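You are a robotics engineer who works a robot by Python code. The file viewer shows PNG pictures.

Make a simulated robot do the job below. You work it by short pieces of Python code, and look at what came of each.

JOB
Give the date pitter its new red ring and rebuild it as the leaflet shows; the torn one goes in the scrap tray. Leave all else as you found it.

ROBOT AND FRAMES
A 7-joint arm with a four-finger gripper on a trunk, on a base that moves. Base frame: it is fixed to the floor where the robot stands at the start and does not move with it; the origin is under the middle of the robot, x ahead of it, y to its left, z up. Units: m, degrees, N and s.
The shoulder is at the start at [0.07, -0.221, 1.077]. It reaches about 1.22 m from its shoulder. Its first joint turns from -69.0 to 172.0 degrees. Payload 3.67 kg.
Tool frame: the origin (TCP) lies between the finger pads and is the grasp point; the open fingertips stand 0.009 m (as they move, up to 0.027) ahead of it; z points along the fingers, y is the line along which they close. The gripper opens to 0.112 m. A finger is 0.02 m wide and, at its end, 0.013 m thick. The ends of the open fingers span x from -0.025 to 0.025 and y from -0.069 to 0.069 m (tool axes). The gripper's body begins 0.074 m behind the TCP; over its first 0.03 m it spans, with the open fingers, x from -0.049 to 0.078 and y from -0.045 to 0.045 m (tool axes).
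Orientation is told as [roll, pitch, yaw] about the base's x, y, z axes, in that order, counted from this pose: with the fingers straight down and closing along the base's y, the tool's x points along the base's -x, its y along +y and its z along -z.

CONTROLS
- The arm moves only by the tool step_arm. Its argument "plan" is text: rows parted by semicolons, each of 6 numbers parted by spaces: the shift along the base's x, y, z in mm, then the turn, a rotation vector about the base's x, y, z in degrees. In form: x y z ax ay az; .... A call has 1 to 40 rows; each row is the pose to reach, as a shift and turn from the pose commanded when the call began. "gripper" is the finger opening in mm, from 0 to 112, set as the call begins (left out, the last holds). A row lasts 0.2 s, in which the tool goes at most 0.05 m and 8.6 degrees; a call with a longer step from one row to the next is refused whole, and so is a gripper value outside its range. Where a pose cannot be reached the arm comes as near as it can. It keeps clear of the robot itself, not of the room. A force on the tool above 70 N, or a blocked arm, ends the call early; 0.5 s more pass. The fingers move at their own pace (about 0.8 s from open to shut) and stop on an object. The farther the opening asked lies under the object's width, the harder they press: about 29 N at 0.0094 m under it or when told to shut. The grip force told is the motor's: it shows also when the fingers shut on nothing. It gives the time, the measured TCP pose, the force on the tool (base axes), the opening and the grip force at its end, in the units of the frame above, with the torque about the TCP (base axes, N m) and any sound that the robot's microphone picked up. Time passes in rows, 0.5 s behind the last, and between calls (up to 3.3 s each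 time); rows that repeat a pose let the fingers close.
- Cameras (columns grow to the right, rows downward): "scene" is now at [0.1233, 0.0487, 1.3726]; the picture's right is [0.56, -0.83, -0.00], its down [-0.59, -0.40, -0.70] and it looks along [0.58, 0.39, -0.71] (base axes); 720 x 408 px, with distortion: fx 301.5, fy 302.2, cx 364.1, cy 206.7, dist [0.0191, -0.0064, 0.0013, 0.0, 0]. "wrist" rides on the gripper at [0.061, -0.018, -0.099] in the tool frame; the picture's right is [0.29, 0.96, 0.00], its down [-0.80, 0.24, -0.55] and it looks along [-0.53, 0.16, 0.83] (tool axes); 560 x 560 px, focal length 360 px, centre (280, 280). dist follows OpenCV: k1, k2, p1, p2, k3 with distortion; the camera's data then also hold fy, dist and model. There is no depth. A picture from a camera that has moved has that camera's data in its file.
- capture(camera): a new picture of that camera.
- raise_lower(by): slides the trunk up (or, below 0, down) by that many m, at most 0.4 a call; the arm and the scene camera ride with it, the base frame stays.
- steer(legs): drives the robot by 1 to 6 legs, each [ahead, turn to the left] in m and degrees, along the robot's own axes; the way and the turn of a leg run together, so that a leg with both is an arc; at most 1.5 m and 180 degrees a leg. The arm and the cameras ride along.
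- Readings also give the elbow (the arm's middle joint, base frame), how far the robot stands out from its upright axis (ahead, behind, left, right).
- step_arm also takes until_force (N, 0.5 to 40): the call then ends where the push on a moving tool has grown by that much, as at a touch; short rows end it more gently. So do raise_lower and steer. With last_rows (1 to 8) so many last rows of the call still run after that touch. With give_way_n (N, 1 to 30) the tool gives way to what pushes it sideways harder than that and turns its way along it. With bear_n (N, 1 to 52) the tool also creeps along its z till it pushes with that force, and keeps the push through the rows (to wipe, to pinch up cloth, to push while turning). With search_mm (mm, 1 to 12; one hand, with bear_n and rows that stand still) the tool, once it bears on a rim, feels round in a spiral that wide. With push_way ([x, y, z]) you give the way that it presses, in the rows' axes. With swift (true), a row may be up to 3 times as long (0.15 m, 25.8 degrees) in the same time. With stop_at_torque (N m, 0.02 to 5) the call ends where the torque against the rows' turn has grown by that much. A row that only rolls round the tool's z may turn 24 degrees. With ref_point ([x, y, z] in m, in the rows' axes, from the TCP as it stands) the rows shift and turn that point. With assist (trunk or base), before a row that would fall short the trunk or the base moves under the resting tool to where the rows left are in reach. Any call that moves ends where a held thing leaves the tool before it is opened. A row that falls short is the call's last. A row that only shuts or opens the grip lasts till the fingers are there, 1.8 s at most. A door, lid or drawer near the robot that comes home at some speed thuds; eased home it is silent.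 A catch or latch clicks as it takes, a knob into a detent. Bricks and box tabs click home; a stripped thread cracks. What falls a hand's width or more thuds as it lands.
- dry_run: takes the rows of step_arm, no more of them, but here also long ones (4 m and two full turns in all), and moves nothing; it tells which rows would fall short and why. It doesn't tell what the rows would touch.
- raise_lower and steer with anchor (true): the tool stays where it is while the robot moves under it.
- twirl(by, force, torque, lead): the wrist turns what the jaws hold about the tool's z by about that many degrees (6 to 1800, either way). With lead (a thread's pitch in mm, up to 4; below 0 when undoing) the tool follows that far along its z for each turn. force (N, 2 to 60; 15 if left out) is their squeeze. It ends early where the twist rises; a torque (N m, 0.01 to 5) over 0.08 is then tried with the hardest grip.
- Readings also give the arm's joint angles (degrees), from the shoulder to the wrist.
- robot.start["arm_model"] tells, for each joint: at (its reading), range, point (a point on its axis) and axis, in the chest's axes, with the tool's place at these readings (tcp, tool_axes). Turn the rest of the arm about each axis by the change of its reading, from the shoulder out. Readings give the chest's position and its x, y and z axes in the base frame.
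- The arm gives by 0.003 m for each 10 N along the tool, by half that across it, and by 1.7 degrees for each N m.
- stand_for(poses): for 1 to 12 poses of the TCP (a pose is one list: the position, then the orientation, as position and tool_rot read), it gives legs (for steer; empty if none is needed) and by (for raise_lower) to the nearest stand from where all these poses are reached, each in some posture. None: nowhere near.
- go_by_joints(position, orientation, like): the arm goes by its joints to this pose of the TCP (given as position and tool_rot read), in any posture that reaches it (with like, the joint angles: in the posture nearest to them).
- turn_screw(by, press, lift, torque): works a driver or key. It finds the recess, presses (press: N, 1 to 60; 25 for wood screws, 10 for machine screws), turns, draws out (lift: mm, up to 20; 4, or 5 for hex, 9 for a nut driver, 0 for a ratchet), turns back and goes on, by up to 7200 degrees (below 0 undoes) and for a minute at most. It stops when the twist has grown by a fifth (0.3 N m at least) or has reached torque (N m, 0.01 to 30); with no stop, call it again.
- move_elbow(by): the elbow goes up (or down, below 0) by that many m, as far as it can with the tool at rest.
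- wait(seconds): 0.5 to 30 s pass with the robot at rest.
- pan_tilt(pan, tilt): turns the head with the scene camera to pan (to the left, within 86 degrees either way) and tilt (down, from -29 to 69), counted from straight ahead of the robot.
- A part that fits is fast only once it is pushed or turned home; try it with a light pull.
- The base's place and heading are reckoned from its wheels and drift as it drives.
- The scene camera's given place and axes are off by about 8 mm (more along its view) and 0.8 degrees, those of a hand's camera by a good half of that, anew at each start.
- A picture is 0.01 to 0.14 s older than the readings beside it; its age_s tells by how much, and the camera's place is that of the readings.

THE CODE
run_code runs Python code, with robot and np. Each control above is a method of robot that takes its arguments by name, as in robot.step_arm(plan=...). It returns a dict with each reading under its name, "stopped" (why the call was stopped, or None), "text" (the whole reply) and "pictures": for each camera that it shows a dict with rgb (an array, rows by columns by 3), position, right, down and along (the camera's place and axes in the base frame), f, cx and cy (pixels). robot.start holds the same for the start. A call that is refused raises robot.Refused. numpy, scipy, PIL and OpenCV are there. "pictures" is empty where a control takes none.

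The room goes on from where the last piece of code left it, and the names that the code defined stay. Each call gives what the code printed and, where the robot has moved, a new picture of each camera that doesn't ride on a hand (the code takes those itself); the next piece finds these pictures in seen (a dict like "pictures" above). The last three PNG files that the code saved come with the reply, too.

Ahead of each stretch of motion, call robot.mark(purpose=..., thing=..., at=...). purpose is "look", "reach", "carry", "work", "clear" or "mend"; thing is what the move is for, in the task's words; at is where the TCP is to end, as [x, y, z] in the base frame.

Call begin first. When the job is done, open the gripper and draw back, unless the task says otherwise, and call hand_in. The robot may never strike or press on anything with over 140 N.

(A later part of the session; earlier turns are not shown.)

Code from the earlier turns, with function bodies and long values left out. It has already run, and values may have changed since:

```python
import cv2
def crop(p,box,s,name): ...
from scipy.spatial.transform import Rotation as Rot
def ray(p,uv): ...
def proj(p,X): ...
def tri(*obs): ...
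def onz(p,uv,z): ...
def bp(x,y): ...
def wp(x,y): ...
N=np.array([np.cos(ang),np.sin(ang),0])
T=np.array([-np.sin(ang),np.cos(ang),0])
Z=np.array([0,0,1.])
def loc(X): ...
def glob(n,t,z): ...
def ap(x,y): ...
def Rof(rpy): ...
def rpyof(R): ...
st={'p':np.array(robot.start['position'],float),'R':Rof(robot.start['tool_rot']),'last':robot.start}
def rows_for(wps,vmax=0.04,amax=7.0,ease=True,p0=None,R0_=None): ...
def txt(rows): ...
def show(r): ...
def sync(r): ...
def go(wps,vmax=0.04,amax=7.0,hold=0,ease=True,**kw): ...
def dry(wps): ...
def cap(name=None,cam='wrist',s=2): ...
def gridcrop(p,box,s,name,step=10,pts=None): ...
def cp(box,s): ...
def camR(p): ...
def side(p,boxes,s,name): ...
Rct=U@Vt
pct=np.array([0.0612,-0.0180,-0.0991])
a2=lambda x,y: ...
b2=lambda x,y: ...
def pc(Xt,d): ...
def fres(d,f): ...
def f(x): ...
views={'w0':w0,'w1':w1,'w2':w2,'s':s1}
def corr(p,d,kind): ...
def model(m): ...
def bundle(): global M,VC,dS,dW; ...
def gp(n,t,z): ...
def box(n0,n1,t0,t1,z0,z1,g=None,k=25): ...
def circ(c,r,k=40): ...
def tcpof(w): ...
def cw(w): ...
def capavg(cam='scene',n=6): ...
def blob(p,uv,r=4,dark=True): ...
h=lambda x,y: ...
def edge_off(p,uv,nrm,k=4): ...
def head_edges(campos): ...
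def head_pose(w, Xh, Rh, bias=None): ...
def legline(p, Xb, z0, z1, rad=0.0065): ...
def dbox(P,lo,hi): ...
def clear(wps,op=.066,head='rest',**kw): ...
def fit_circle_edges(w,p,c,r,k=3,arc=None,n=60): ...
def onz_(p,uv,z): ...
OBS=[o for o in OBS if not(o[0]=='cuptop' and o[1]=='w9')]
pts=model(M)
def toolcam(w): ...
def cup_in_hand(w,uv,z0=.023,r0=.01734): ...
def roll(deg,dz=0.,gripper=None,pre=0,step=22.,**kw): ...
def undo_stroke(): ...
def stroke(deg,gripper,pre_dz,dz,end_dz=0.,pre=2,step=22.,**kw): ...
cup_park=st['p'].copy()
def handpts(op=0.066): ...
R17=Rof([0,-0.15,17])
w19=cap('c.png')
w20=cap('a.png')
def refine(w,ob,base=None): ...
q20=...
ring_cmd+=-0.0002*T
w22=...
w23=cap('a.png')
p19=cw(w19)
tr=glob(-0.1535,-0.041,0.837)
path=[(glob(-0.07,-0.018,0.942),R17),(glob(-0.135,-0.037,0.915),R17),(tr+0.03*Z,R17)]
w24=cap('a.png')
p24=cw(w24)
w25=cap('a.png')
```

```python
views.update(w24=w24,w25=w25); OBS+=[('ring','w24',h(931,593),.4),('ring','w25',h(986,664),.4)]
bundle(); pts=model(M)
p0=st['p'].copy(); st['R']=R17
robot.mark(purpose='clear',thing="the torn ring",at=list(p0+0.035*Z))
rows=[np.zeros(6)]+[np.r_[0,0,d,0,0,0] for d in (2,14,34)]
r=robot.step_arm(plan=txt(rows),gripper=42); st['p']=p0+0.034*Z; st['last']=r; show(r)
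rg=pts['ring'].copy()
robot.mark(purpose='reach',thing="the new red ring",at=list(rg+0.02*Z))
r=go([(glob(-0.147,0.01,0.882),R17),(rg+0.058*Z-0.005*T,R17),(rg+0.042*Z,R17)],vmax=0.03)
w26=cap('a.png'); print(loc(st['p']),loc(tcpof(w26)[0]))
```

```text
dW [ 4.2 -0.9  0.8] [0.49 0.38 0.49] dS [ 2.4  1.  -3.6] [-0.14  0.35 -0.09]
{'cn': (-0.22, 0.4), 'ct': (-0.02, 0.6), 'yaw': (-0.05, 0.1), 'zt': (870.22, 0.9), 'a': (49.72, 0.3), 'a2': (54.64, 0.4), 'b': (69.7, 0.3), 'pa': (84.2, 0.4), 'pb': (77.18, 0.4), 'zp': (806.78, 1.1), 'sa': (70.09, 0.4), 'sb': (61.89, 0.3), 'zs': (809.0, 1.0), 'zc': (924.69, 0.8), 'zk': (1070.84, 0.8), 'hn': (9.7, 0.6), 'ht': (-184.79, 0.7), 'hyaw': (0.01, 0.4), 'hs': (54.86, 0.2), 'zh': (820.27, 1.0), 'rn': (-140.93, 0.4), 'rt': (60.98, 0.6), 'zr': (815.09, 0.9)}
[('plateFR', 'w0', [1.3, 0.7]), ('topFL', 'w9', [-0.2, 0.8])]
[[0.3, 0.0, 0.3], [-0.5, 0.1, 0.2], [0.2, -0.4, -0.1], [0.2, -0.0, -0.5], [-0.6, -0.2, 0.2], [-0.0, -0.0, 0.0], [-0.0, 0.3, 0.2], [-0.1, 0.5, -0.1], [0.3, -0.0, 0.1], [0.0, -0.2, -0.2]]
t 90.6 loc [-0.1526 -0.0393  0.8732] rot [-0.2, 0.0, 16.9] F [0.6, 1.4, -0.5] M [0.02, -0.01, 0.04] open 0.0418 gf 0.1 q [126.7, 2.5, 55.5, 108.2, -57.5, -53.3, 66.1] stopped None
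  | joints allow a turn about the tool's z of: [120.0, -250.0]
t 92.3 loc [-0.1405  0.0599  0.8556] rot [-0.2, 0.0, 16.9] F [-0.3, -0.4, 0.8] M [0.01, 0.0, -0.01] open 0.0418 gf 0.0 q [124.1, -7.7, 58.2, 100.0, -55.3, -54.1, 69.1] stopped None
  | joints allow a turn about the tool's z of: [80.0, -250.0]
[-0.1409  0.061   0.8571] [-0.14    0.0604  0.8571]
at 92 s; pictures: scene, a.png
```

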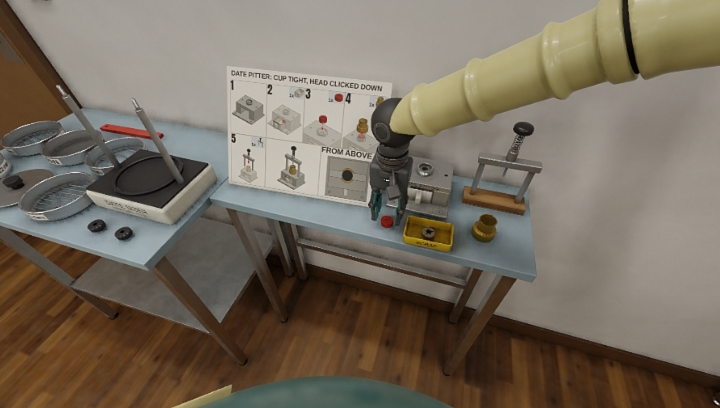

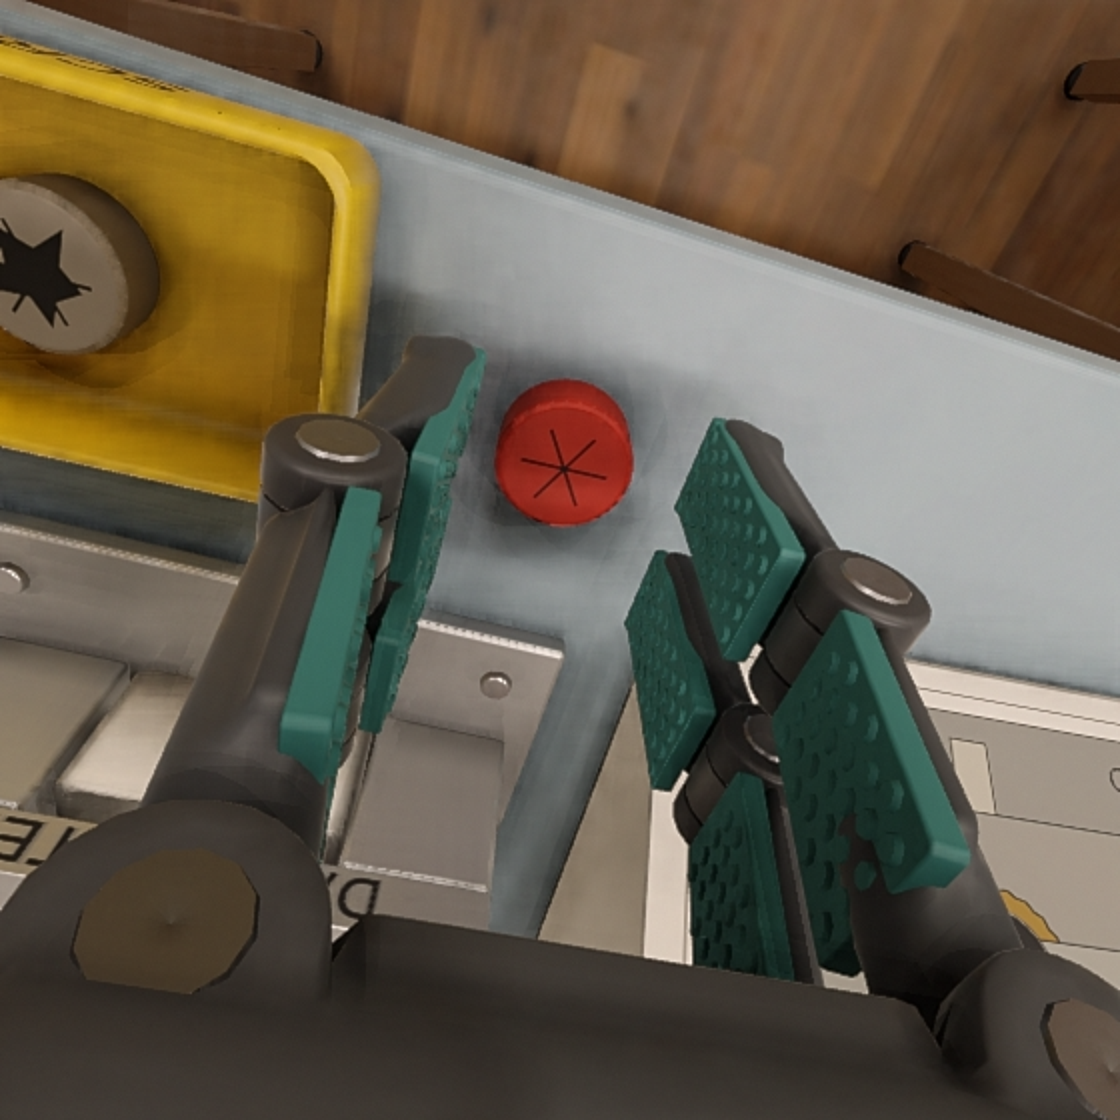

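```python
tc=toolcam(w26); d=onz_(tc,h(565,468),-.0415); print(d*1000)
tgt=st['p']+d[0]*N+d[1]*T; tgt[2]=0.8352
r=go([(tgt,R17)],vmax=0.011)
r=go([(tgt,R17)],gripper=22,hold=1)
w27=cap('a.png'); print(loc(tcpof(w27)[0]))
gridcrop(w27,(225,185,345,305),9,'b.png')
gridcrop(w23,(225,185,345,305),9,'c.png')
```

```text
[ -0.16344982   0.3429542  -41.5       ]
t 93.6 loc [-0.1403  0.0604  0.8326] rot [-0.2, 0.0, 16.9] F [-0.3, 0.6, 0.3] M [0.0, 0.01, -0.05] open 0.0418 gf 0.1 q [122.8, -8.5, 57.0, 99.9, -56.5, -52.5, 69.8] stopped None
  | joints allow a turn about the tool's z of: [70.0, -250.0]
t 94.3 loc [-0.1405  0.0608  0.8332] rot [-0.2, 0.0, 16.9] F [0.8, 0.6, 0.4] M [-0.01, 0.01, 0.01] open 0.0271 gf 12.6 q [122.8, -8.5, 57.0, 99.9, -56.5, -52.5, 69.8] stopped None
  | mean force: [-0.06, -0.07, 0.09]
  | joints allow a turn about the tool's z of: [70.0, -250.0]
[-0.1404  0.0616  0.833 ]
at 94 s; pictures: scene, a.png, b.png, c.png
```

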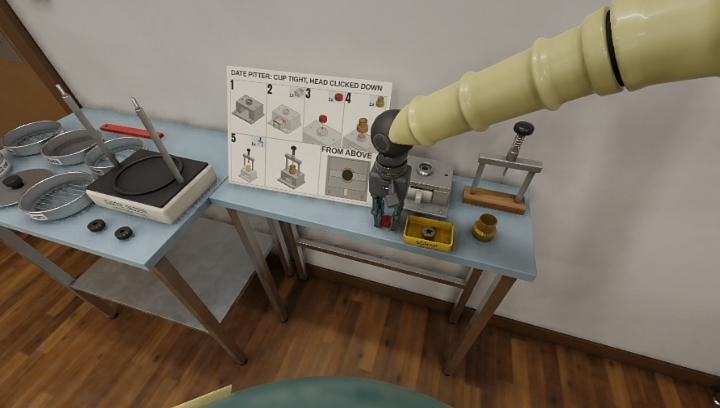

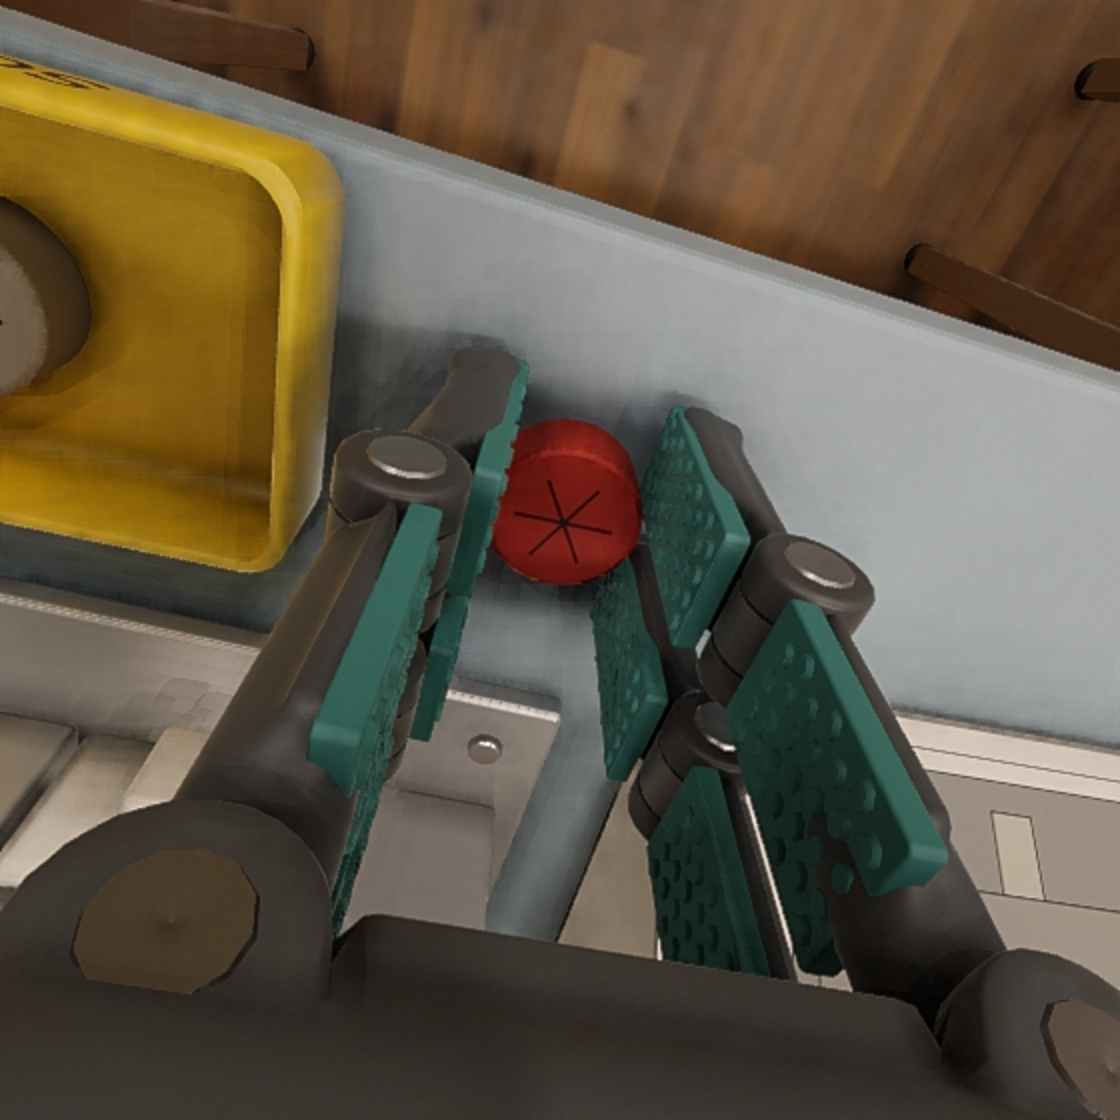

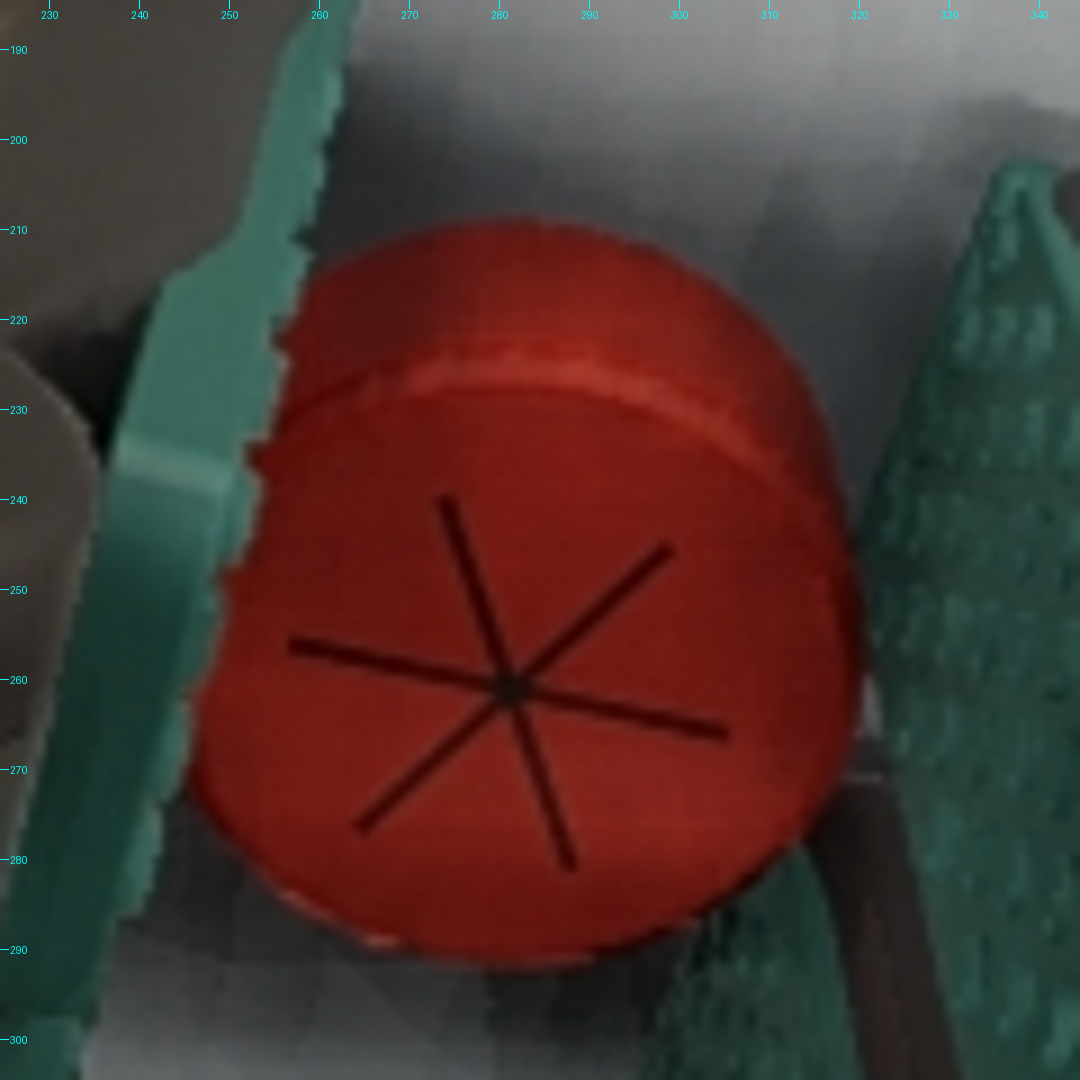

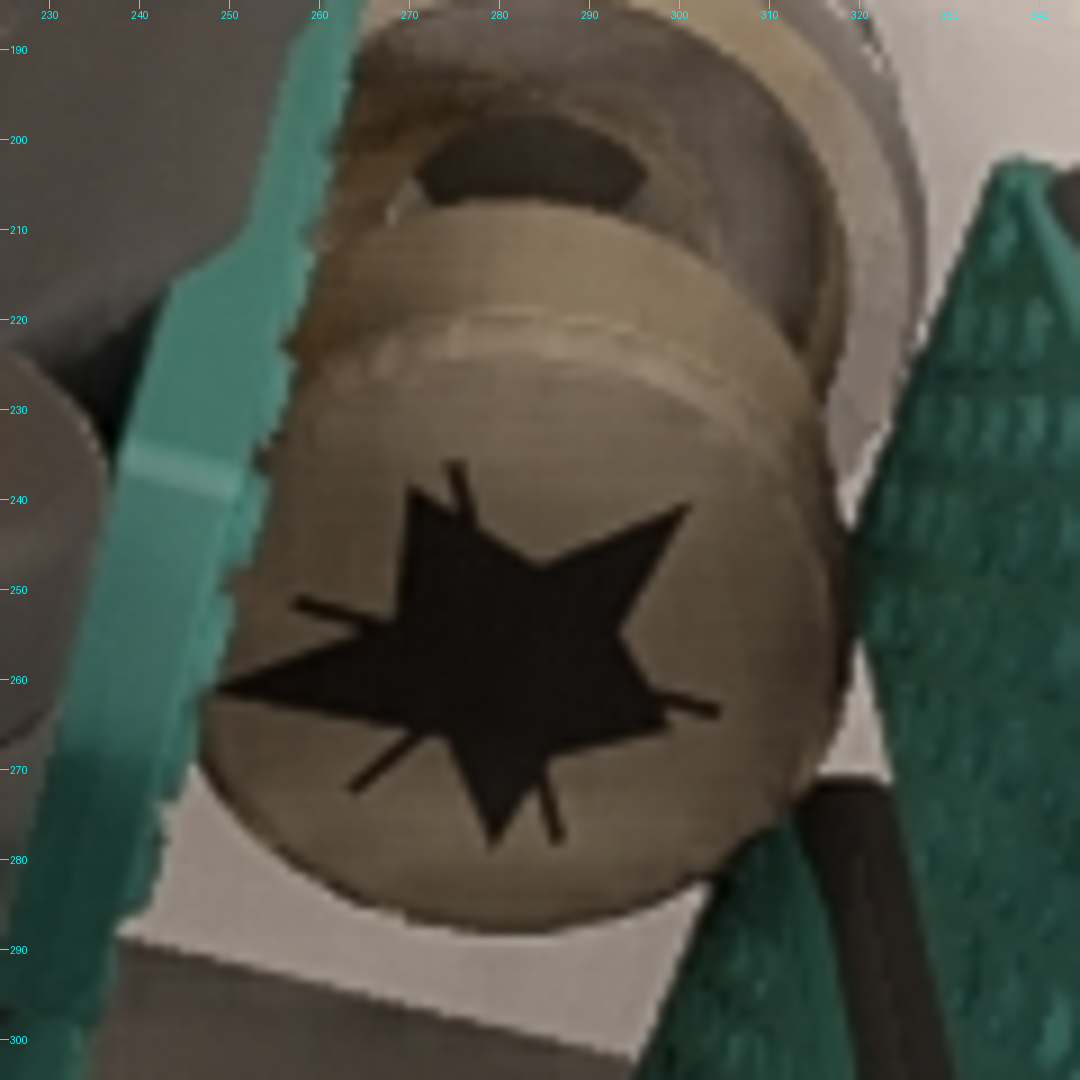

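```python
def clear_ok(wps,op,lim=.012,skip=(),head='rest'):
    import io,contextlib
    b=io.StringIO()
    with contextlib.redirect_stdout(b): clear(wps,op=op,head=head)
    d=eval(b.getvalue()); print(d); return all(v>=lim*1000 for k,v in d.items() if k not in skip)
hov=ring_cmd+0.009*Z
path=[(st['p']+0.04*Z,R17),(glob(-0.115,0.038,0.925),R17),(glob(-0.04,0.008,0.942),R17),(hov+0.012*Z-0.003*N,R17),(hov,R17)]
if clear_ok(path,.028,skip=('table','tray')):
    robot.mark(purpose='carry',thing="the new red ring, into its seat",at=list(ring_cmd-0.002*Z))
    r=go(path,vmax=0.032)
    w28=cap('a.png'); print(loc(st['p']),loc(tcpof(w28)[0]))
    s28=capavg(); gridcrop(s28,(405,140,445,185),20,'c.png')
    gridcrop(w28,(225,165,345,305),8,'b.png')
```

```text
{'wall': 53, 'knob': 118, 'stem': 128, 'bar': 78, 'leaf': 20, 'base': 25, 'table': 19, 'tray': 19}
t 96.6 loc [-0.0024 -0.0013  0.9205] rot [-0.2, 0.0, 16.9] F [-0.4, -0.2, 0.3] M [0.03, 0.0, 0.0] open 0.0271 gf 12.9 q [120.1, -4.1, 59.1, 82.0, -52.3, -66.4, 52.5] stopped None
  | joints allow a turn about the tool's z of: [130.0, -230.0]
[-8.000e-04 -1.500e-03  9.212e-01] [-3.400e-03 -5.000e-04  9.209e-01]
at 97 s; pictures: scene, a.png, c.png, b.png
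```

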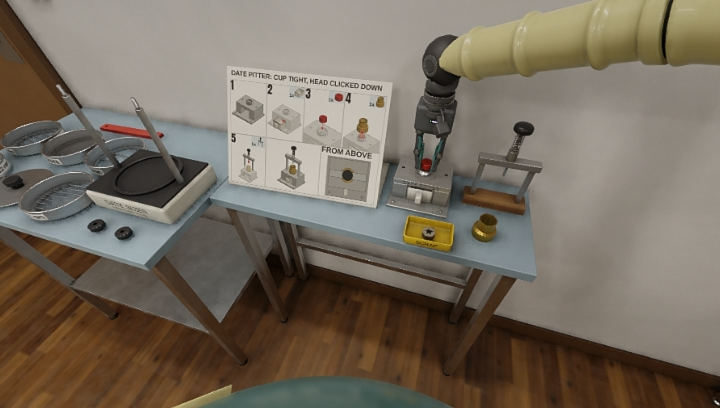

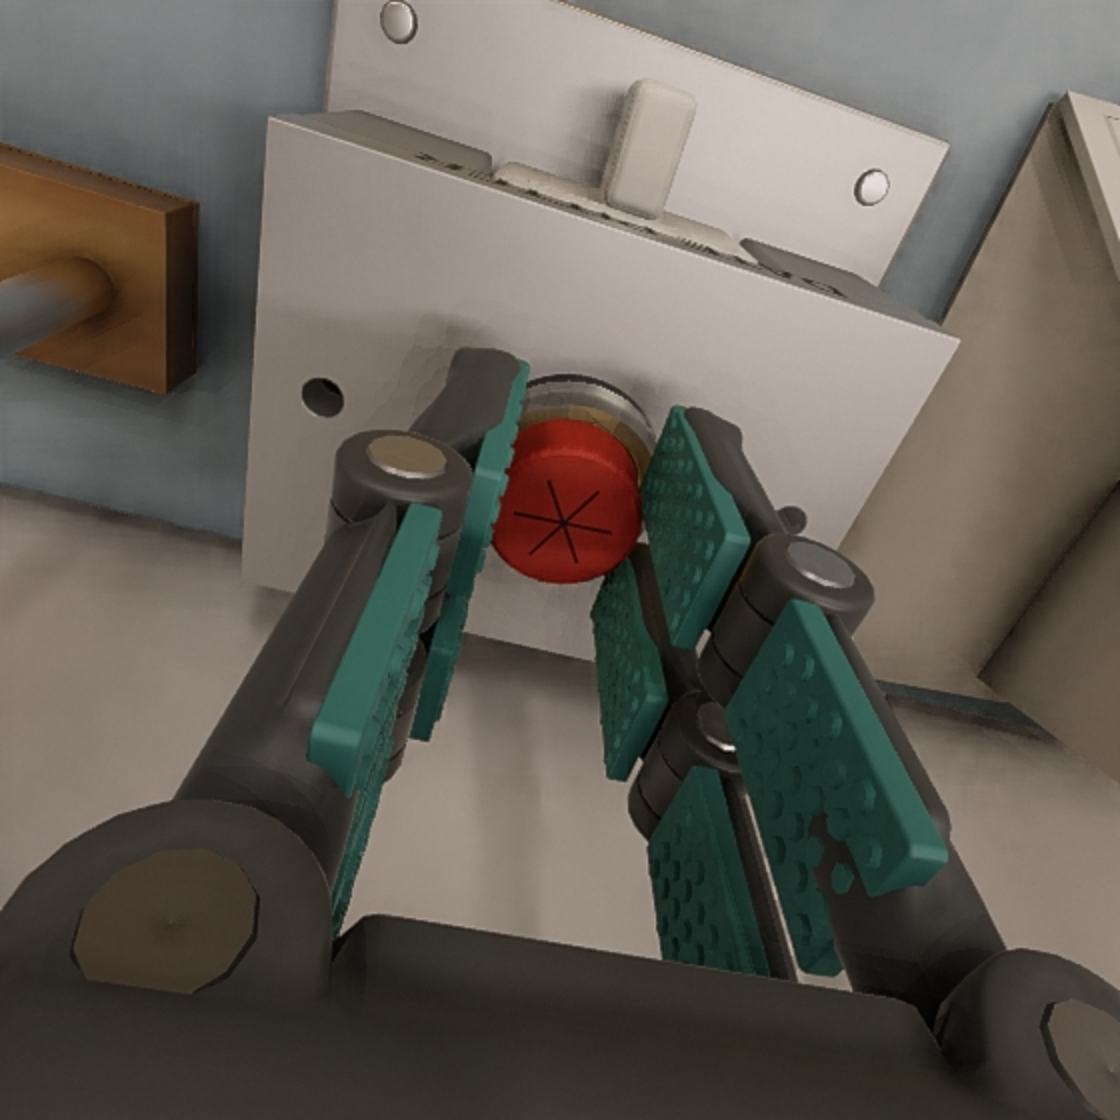

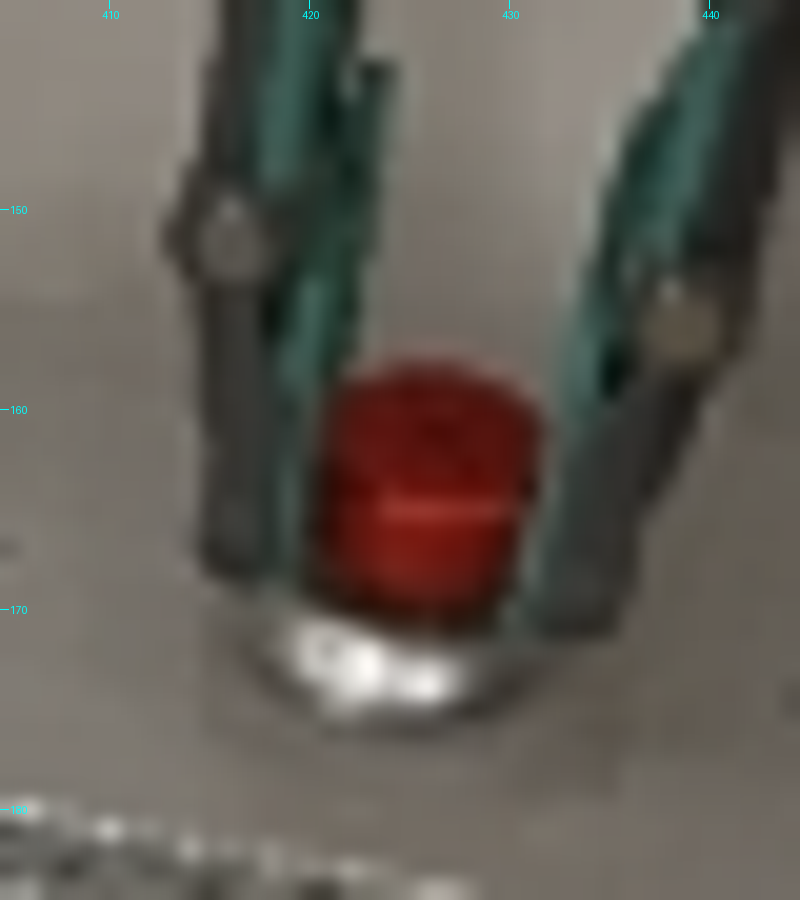

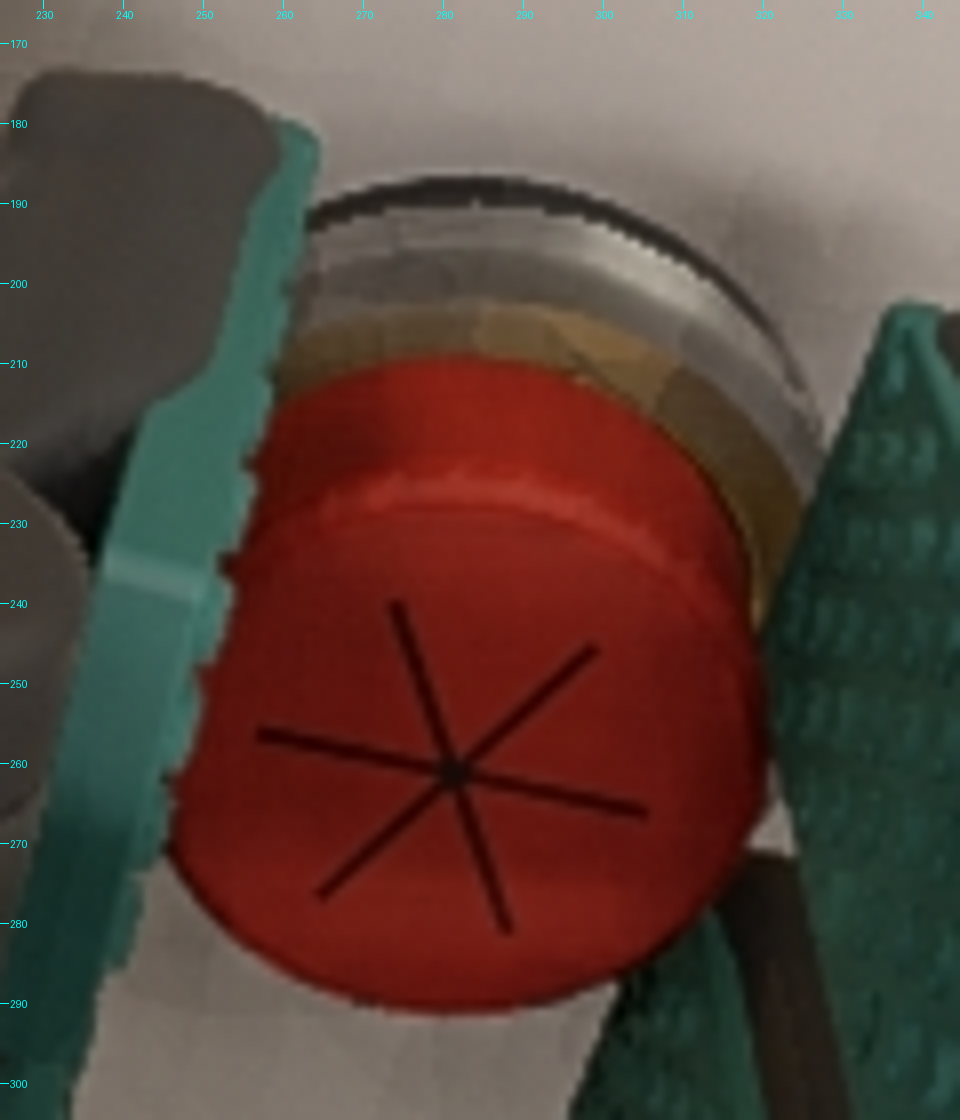

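```python
def tcp_from(q):
    Rt=camR(q)@(Rot.from_rotvec(dW[3:]).as_matrix()@Rct).T
    return q['position']-Rt@(pct+dW[:3]),Rt
def plate_ref(w,hR,tFR,tFL,pFL,sL,sR=None):
    p=cw(w); c,rr,e=fit_circle_edges(w,p,onz_(p,h(*hR),M['zt']),.0045,2)
    ob=[('baseR',proj(p,c),.3),('topFR',h(*tFR),.6),('topFL',h(*tFL),.6),('plateFL',h(*pFL),.6),('screwL',h(*sL),.6)]
    if sR: ob.append(('screwR',h(*sR),.6))
    q=refine(w,ob); X,R=tcp_from(q); print(loc(X),rpyof(R).round(2)); return q,X,R
q22,X22,R22=plate_ref(w22,(307,395),(245,95),(978,333),(962,131),(881,176))
q28,X28,R28=plate_ref(w28,(323,397),(268,117),(960,340),(949,144),(872,187),(398,21))
print('old ring',loc(onz_(q22,(281.2,257.5),.8935)),'new',loc(onz_(q28,(281.3,261),X28[2]-.0178)))
```

```text
refine [-0.2 -0.2 -0.1] [ 0.01 -0.04 -0.06] [-0.2  0.2  0.3 -0.5 -0.1 -0.5  0.4  1.  -0.4 -0.2]
[-1.00e-04  2.00e-04  9.14e-01] [-0.1   0.18 16.97]
refine [ 0.1 -0.8  0.1] [-0.03 -0.06  0.01] [ 0.1  0.6 -0.1 -0.7  0.  -0.8  0.5  0.8 -0.9 -0.3  0.1  0.1]
[-0.0032 -0.0013  0.9211] [-0.13 -0.02 16.97]
old ring [-4.000e-04  0.000e+00  8.935e-01] new [-0.0036 -0.0015  0.9033]
at 97 s; pictures: none, as the robot has not moved
```

```python
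r=go([(st['p']+0.0033*N+0.0014*T-0.002*Z,R17)],vmax=0.003)
w29=cap('a.png'); print(loc(st['p']),loc(tcpof(w29)[0]))
def track(wa,wb,uvs,rad=10,srch=25):
    ga=cv2.cvtColor(wa['rgb'],cv2.COLOR_RGB2GRAY);gb=cv2.cvtColor(wb['rgb'],cv2.COLOR_RGB2GRAY)
    pa=np.array(uvs,np.float32).reshape(-1,1,2)
    pb,ok,er=cv2.calcOpticalFlowPyrLK(ga,gb,pa,None,winSize=(15,15),maxLevel=2)
    return pb.reshape(-1,2)
names=['baseR','topFR','topFL','plateFL','screwL']
def plate_track(w,wa,qa):
    p=cw(w); ga=cv2.cvtColor(wa['rgb'],cv2.COLOR_RGB2GRAY);gb=cv2.cvtColor(w['rgb'],cv2.COLOR_RGB2GRAY)
    pa=np.array([proj(qa,pts[k]) for k in names],np.float32).reshape(-1,1,2); pb=np.array([proj(p,pts[k]) for k in names],np.float32).reshape(-1,1,2)
    pb,ok,er=cv2.calcOpticalFlowPyrLK(ga,gb,pa,pb,winSize=(15,15),maxLevel=1,flags=cv2.OPTFLOW_USE_INITIAL_FLOW)
    q=refine(w,[(k,u,.35) for k,u in zip(names,pb.reshape(-1,2))]); X,R=tcp_from(q); print(loc(X),rpyof(R).round(2)); return q,X,R
q29,X29,R29=plate_track(w29,w28,q28)
print('new',loc(onz_(q29,(281.3,261),X29[2]-.0178)))
```

```text
t 97.3 loc [ 0.0013 -0.0016  0.9181] rot [-0.2, 0.0, 16.9] F [0.1, 0.9, 0.4] M [0.0, 0.04, 0.03] open 0.0271 gf 12.7 q [119.7, -4.4, 58.9, 81.2, -52.2, -66.5, 52.1] stopped None
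  | joints allow a turn about the tool's z of: [130.0, -230.0]
[ 2.500e-03 -1.000e-04  9.192e-01] [ 6.000e-04 -6.000e-04  9.186e-01]
refine [ 0.8  0.3 -0.3] [-0.04  0.04 -0.03] [-0.6  2.   1.1 -1.1 -1.5  0.7 -1.2 -0.   2.3 -1.5]
[ 1.400e-03 -4.000e-04  9.183e-01] [-0.12  0.09 16.95]
new [ 1.000e-03 -5.000e-04  9.005e-01]
at 97 s; pictures: scene, a.png
```

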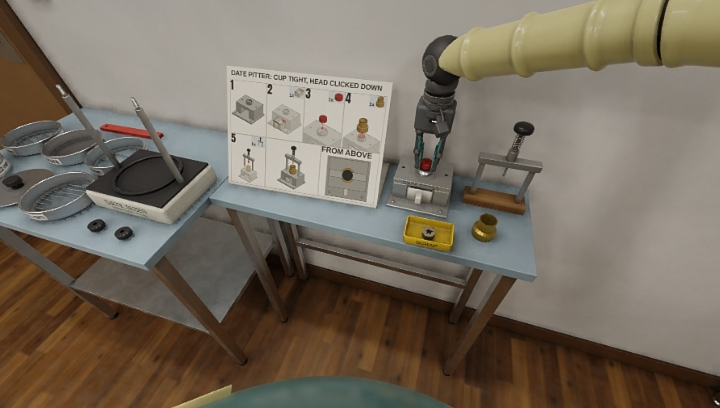

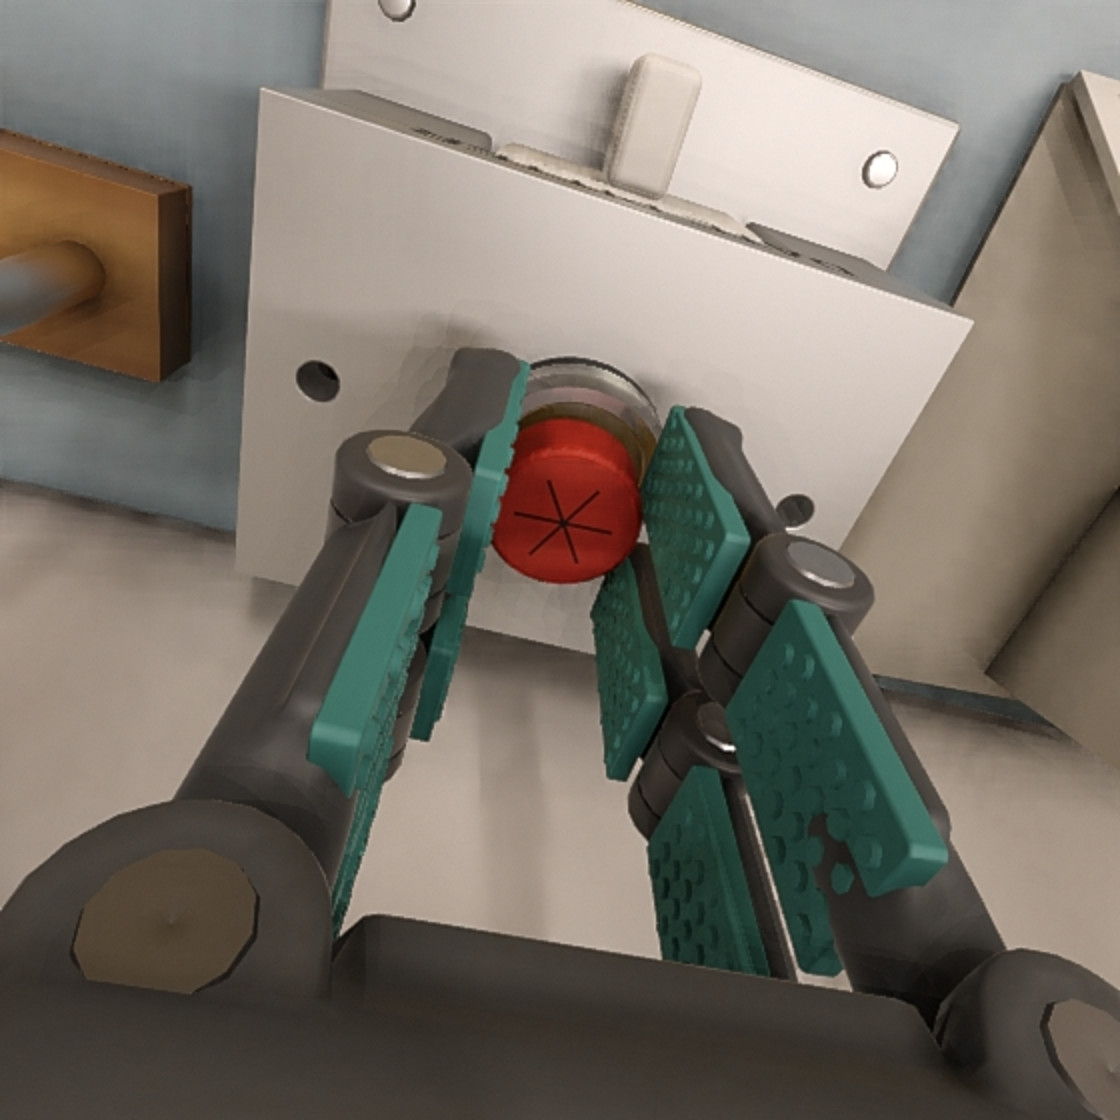

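```python
p_=st['p']-0.0011*N+0.0004*T
r=go([(p_-0.001*Z,R17),(p_-0.0115*Z,R17)],vmax=0.002,until_force=3.5,ease=False)
w30=cap('a.png')
q30,X30,R30=plate_track(w30,w29,q29)
print('new',loc(onz_(q30,(281.3,261),X30[2]-.0178)))
s30=capavg(); gridcrop(s30,(405,140,445,185),20,'c.png')
```

```text
t 99.2 loc [ 5.000e-04 -1.000e-04  9.104e-01] rot [-0.1, 0.0, 16.9] F [-0.4, 0.3, 0.6] M [0.07, 0.0, -0.01] open 0.0271 gf 12.7 q [119.5, -4.7, 58.5, 81.2, -52.2, -65.9, 52.1] stopped stopped in row 7: the force on the tool changed by as much as was asked; the commanded pose now lies on the row's line, as far along as the tool got
  | joints allow a turn about the tool's z of: [120.0, -230.0]
  | stopped in row 7: the force on the tool changed by as much as was asked; the commanded pose now lies on the row's line, as far along as the tool got
refine [-1.1 -0.4 -0.8] [-0.01 -0.02  0.02] [ 1.2 -0.7 -1.   0.2  0.4 -0.6  0.3  0.3 -0.7  0.8]
[1.200e-03 6.000e-04 9.116e-01] [-0.1   0.05 16.95]
new [8.000e-04 5.000e-04 8.938e-01]
at 99 s; pictures: scene, a.png, c.png
```

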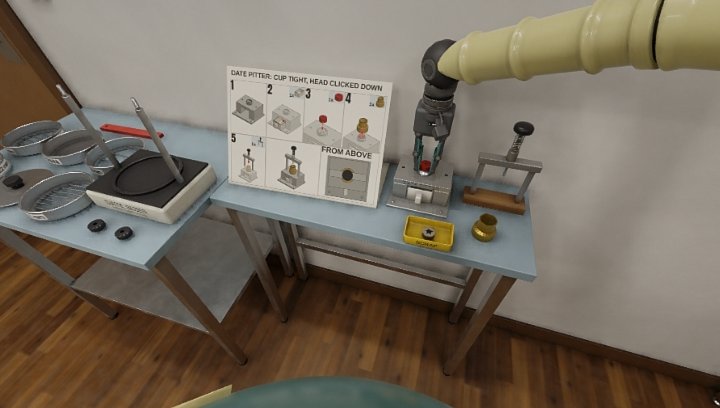

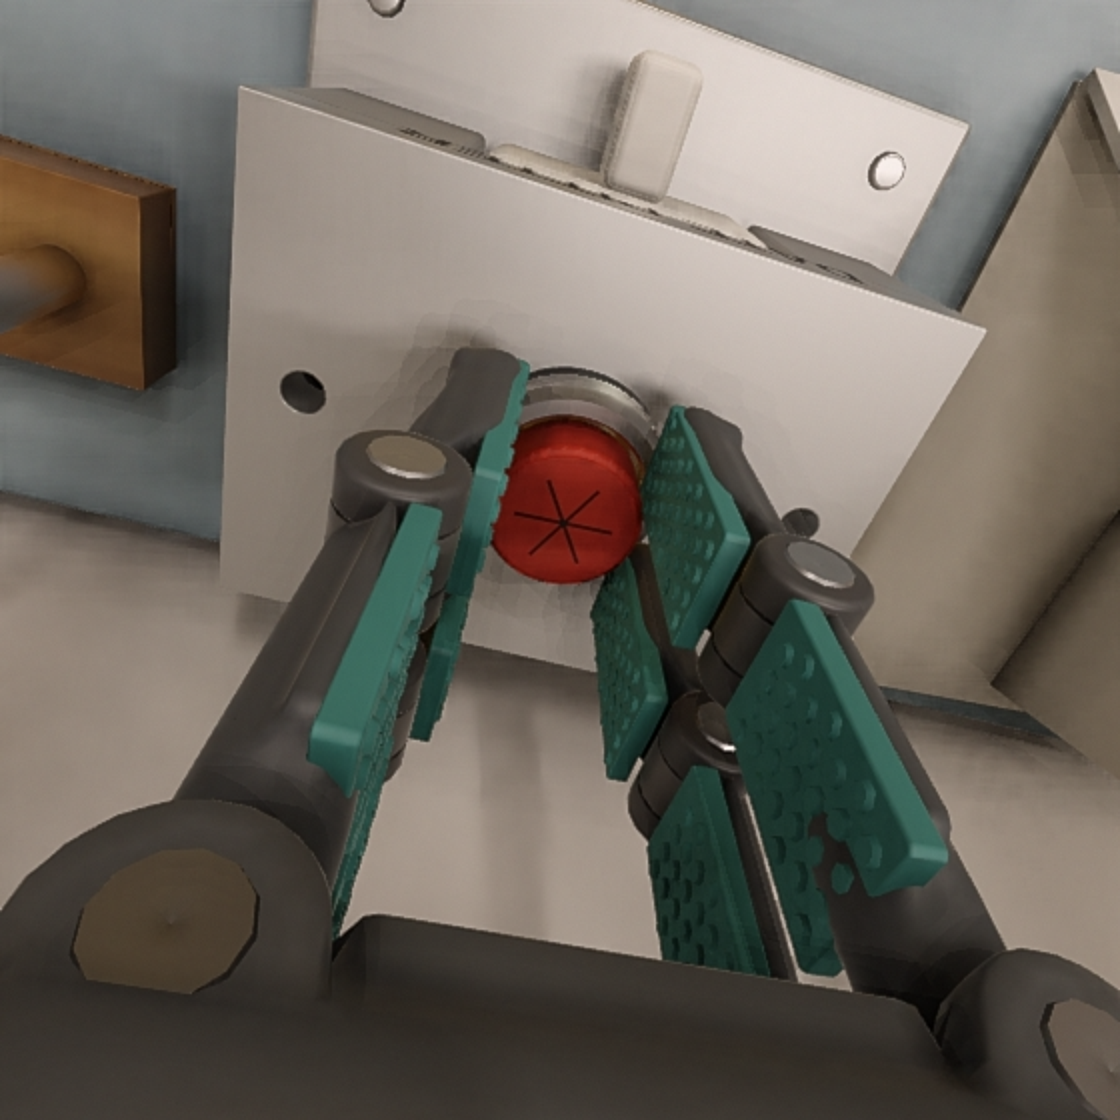

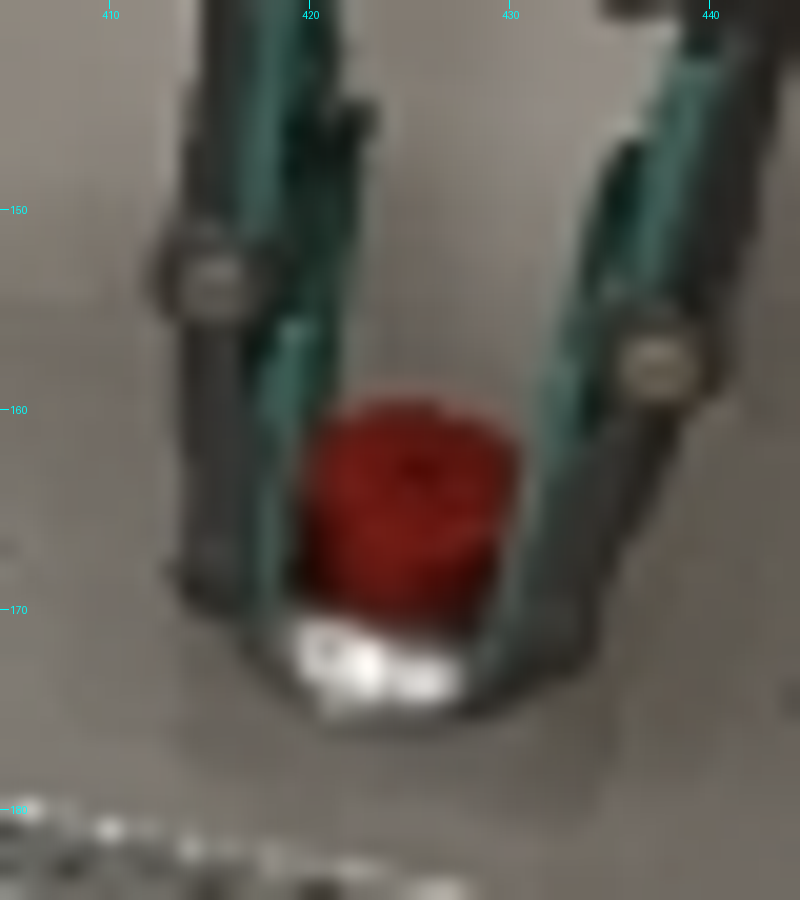

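```python
p0=st['p'].copy(); st['R']=R17
robot.mark(purpose='clear',thing="the new red ring",at=list(p0+0.04*Z))
rows=[np.zeros(6)]+[np.r_[0,0,d,0,0,0] for d in (2,16,40)]
r=robot.step_arm(plan=txt(rows),gripper=46); st['p']=p0+0.04*Z; st['last']=r; show(r)
w31=cap(None)
q31,X31,R31=plate_track(w31,w20,q20)
cc=np.r_[circ(gp(0,0,.893),.015),circ(gp(0,0,.884),.0165)]
gridcrop(w31,(230,150,335,260),10,'a.png',pts=proj(q31,cc))
s31=capavg(); gridcrop(s31,(410,153,440,183),30,'b.png')
# the parked cup
p19=cw(w19); c=onz_(p19,h(571,470),.8503); c,rr,e=fit_circle_edges(w19,p19,c,.0173,2); print(loc(c),rr,e,loc(cup_park)); cup_c=c
```

```text
t 100.7 loc [ 0.000e+00 -2.000e-04  9.517e-01] rot [-0.1, 0.0, 16.9] F [0.3, -0.2, 0.1] M [0.03, 0.04, 0.02] open 0.046 gf 0.1 q [122.0, -4.3, 59.5, 80.8, -50.0, -68.1, 51.1] stopped None
  | joints allow a turn about the tool's z of: [120.0, -230.0]
refine [ 0.  -0.1 -0.3] [-0.03  0.    0.01] [-0.3  0.   0.3  0.1  0.2  0.3 -0.6  0.   0.3 -0.6]
[-2.000e-04  2.000e-04  9.508e-01] [-0.03 -0.03 16.98]
[-0.1055 -0.1644  0.8503] 0.017283448551492626 0.0003784136894549736 [-0.1058 -0.1648  0.8266]
at 101 s; pictures: scene, a.png, b.png
```

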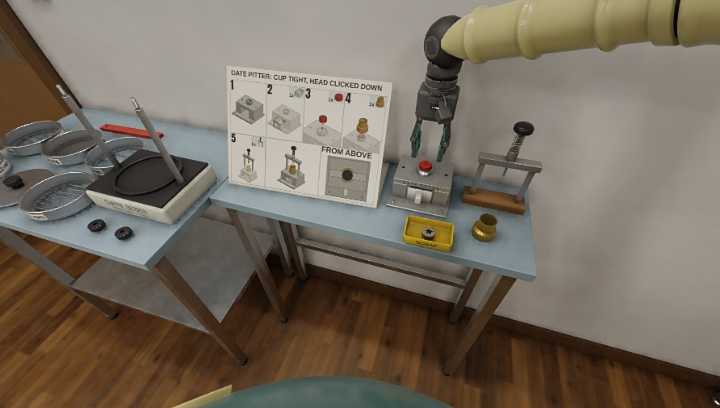

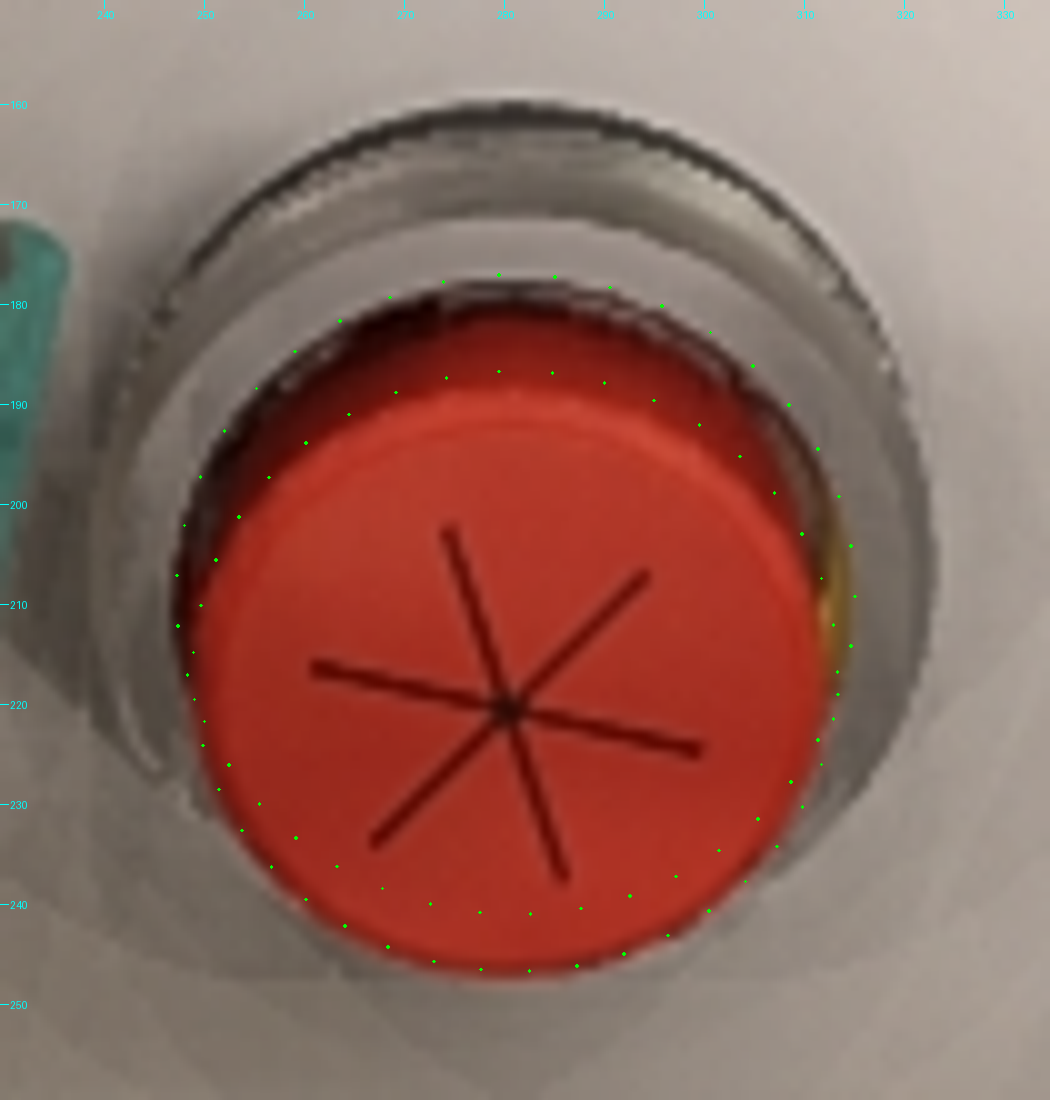

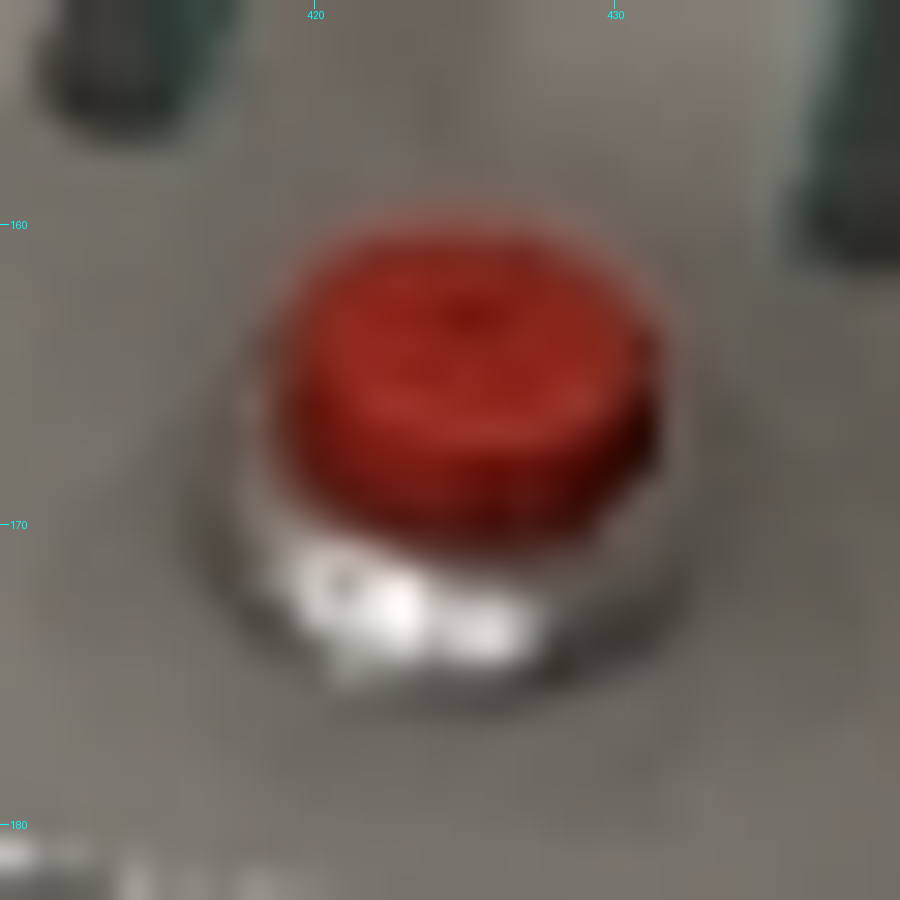

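```python
Rp=Rof([-0.2,0,107])
cg=cup_c.copy(); cg[2]=0.828
path=[(glob(-0.06,-0.035,0.962),Rof([0,0,42])),(glob(-0.11,-0.125,0.935),Rof([0,0,86])),(cg+0.058*Z,Rp)]
if clear_ok(path,.064):
    robot.mark(purpose='reach',thing="the date pitter's cup",at=list(cg))
    r=go(path,gripper=64)
    w32=cap('a.png'); print(loc(st['p']),loc(tcpof(w32)[0]))
    print(cup_in_hand(w32,h(571,470),-0.036))
```

```text
{'wall': 58, 'knob': 51, 'stem': 53, 'bar': 37, 'leaf': 48, 'base': 53, 'table': 60, 'tray': 55}
t 104.0 loc [-0.1051 -0.1638  0.886 ] rot [0.0, 0.0, 107.0] F [0.4, -0.1, 0.1] M [-0.02, -0.01, 0.01] open 0.0637 gf 0.0 q [114.5, 19.5, 65.1, 106.2, -71.1, -69.1, -28.8] stopped None
  | joints allow a turn about the tool's z of: [240.0, -140.0]
[-0.1055 -0.1644  0.886 ] [-0.1051 -0.1631  0.8861]
(array([ -1.98,  -0.47, -36.25]), np.float64(0.05))
at 104 s; pictures: scene, a.png
```

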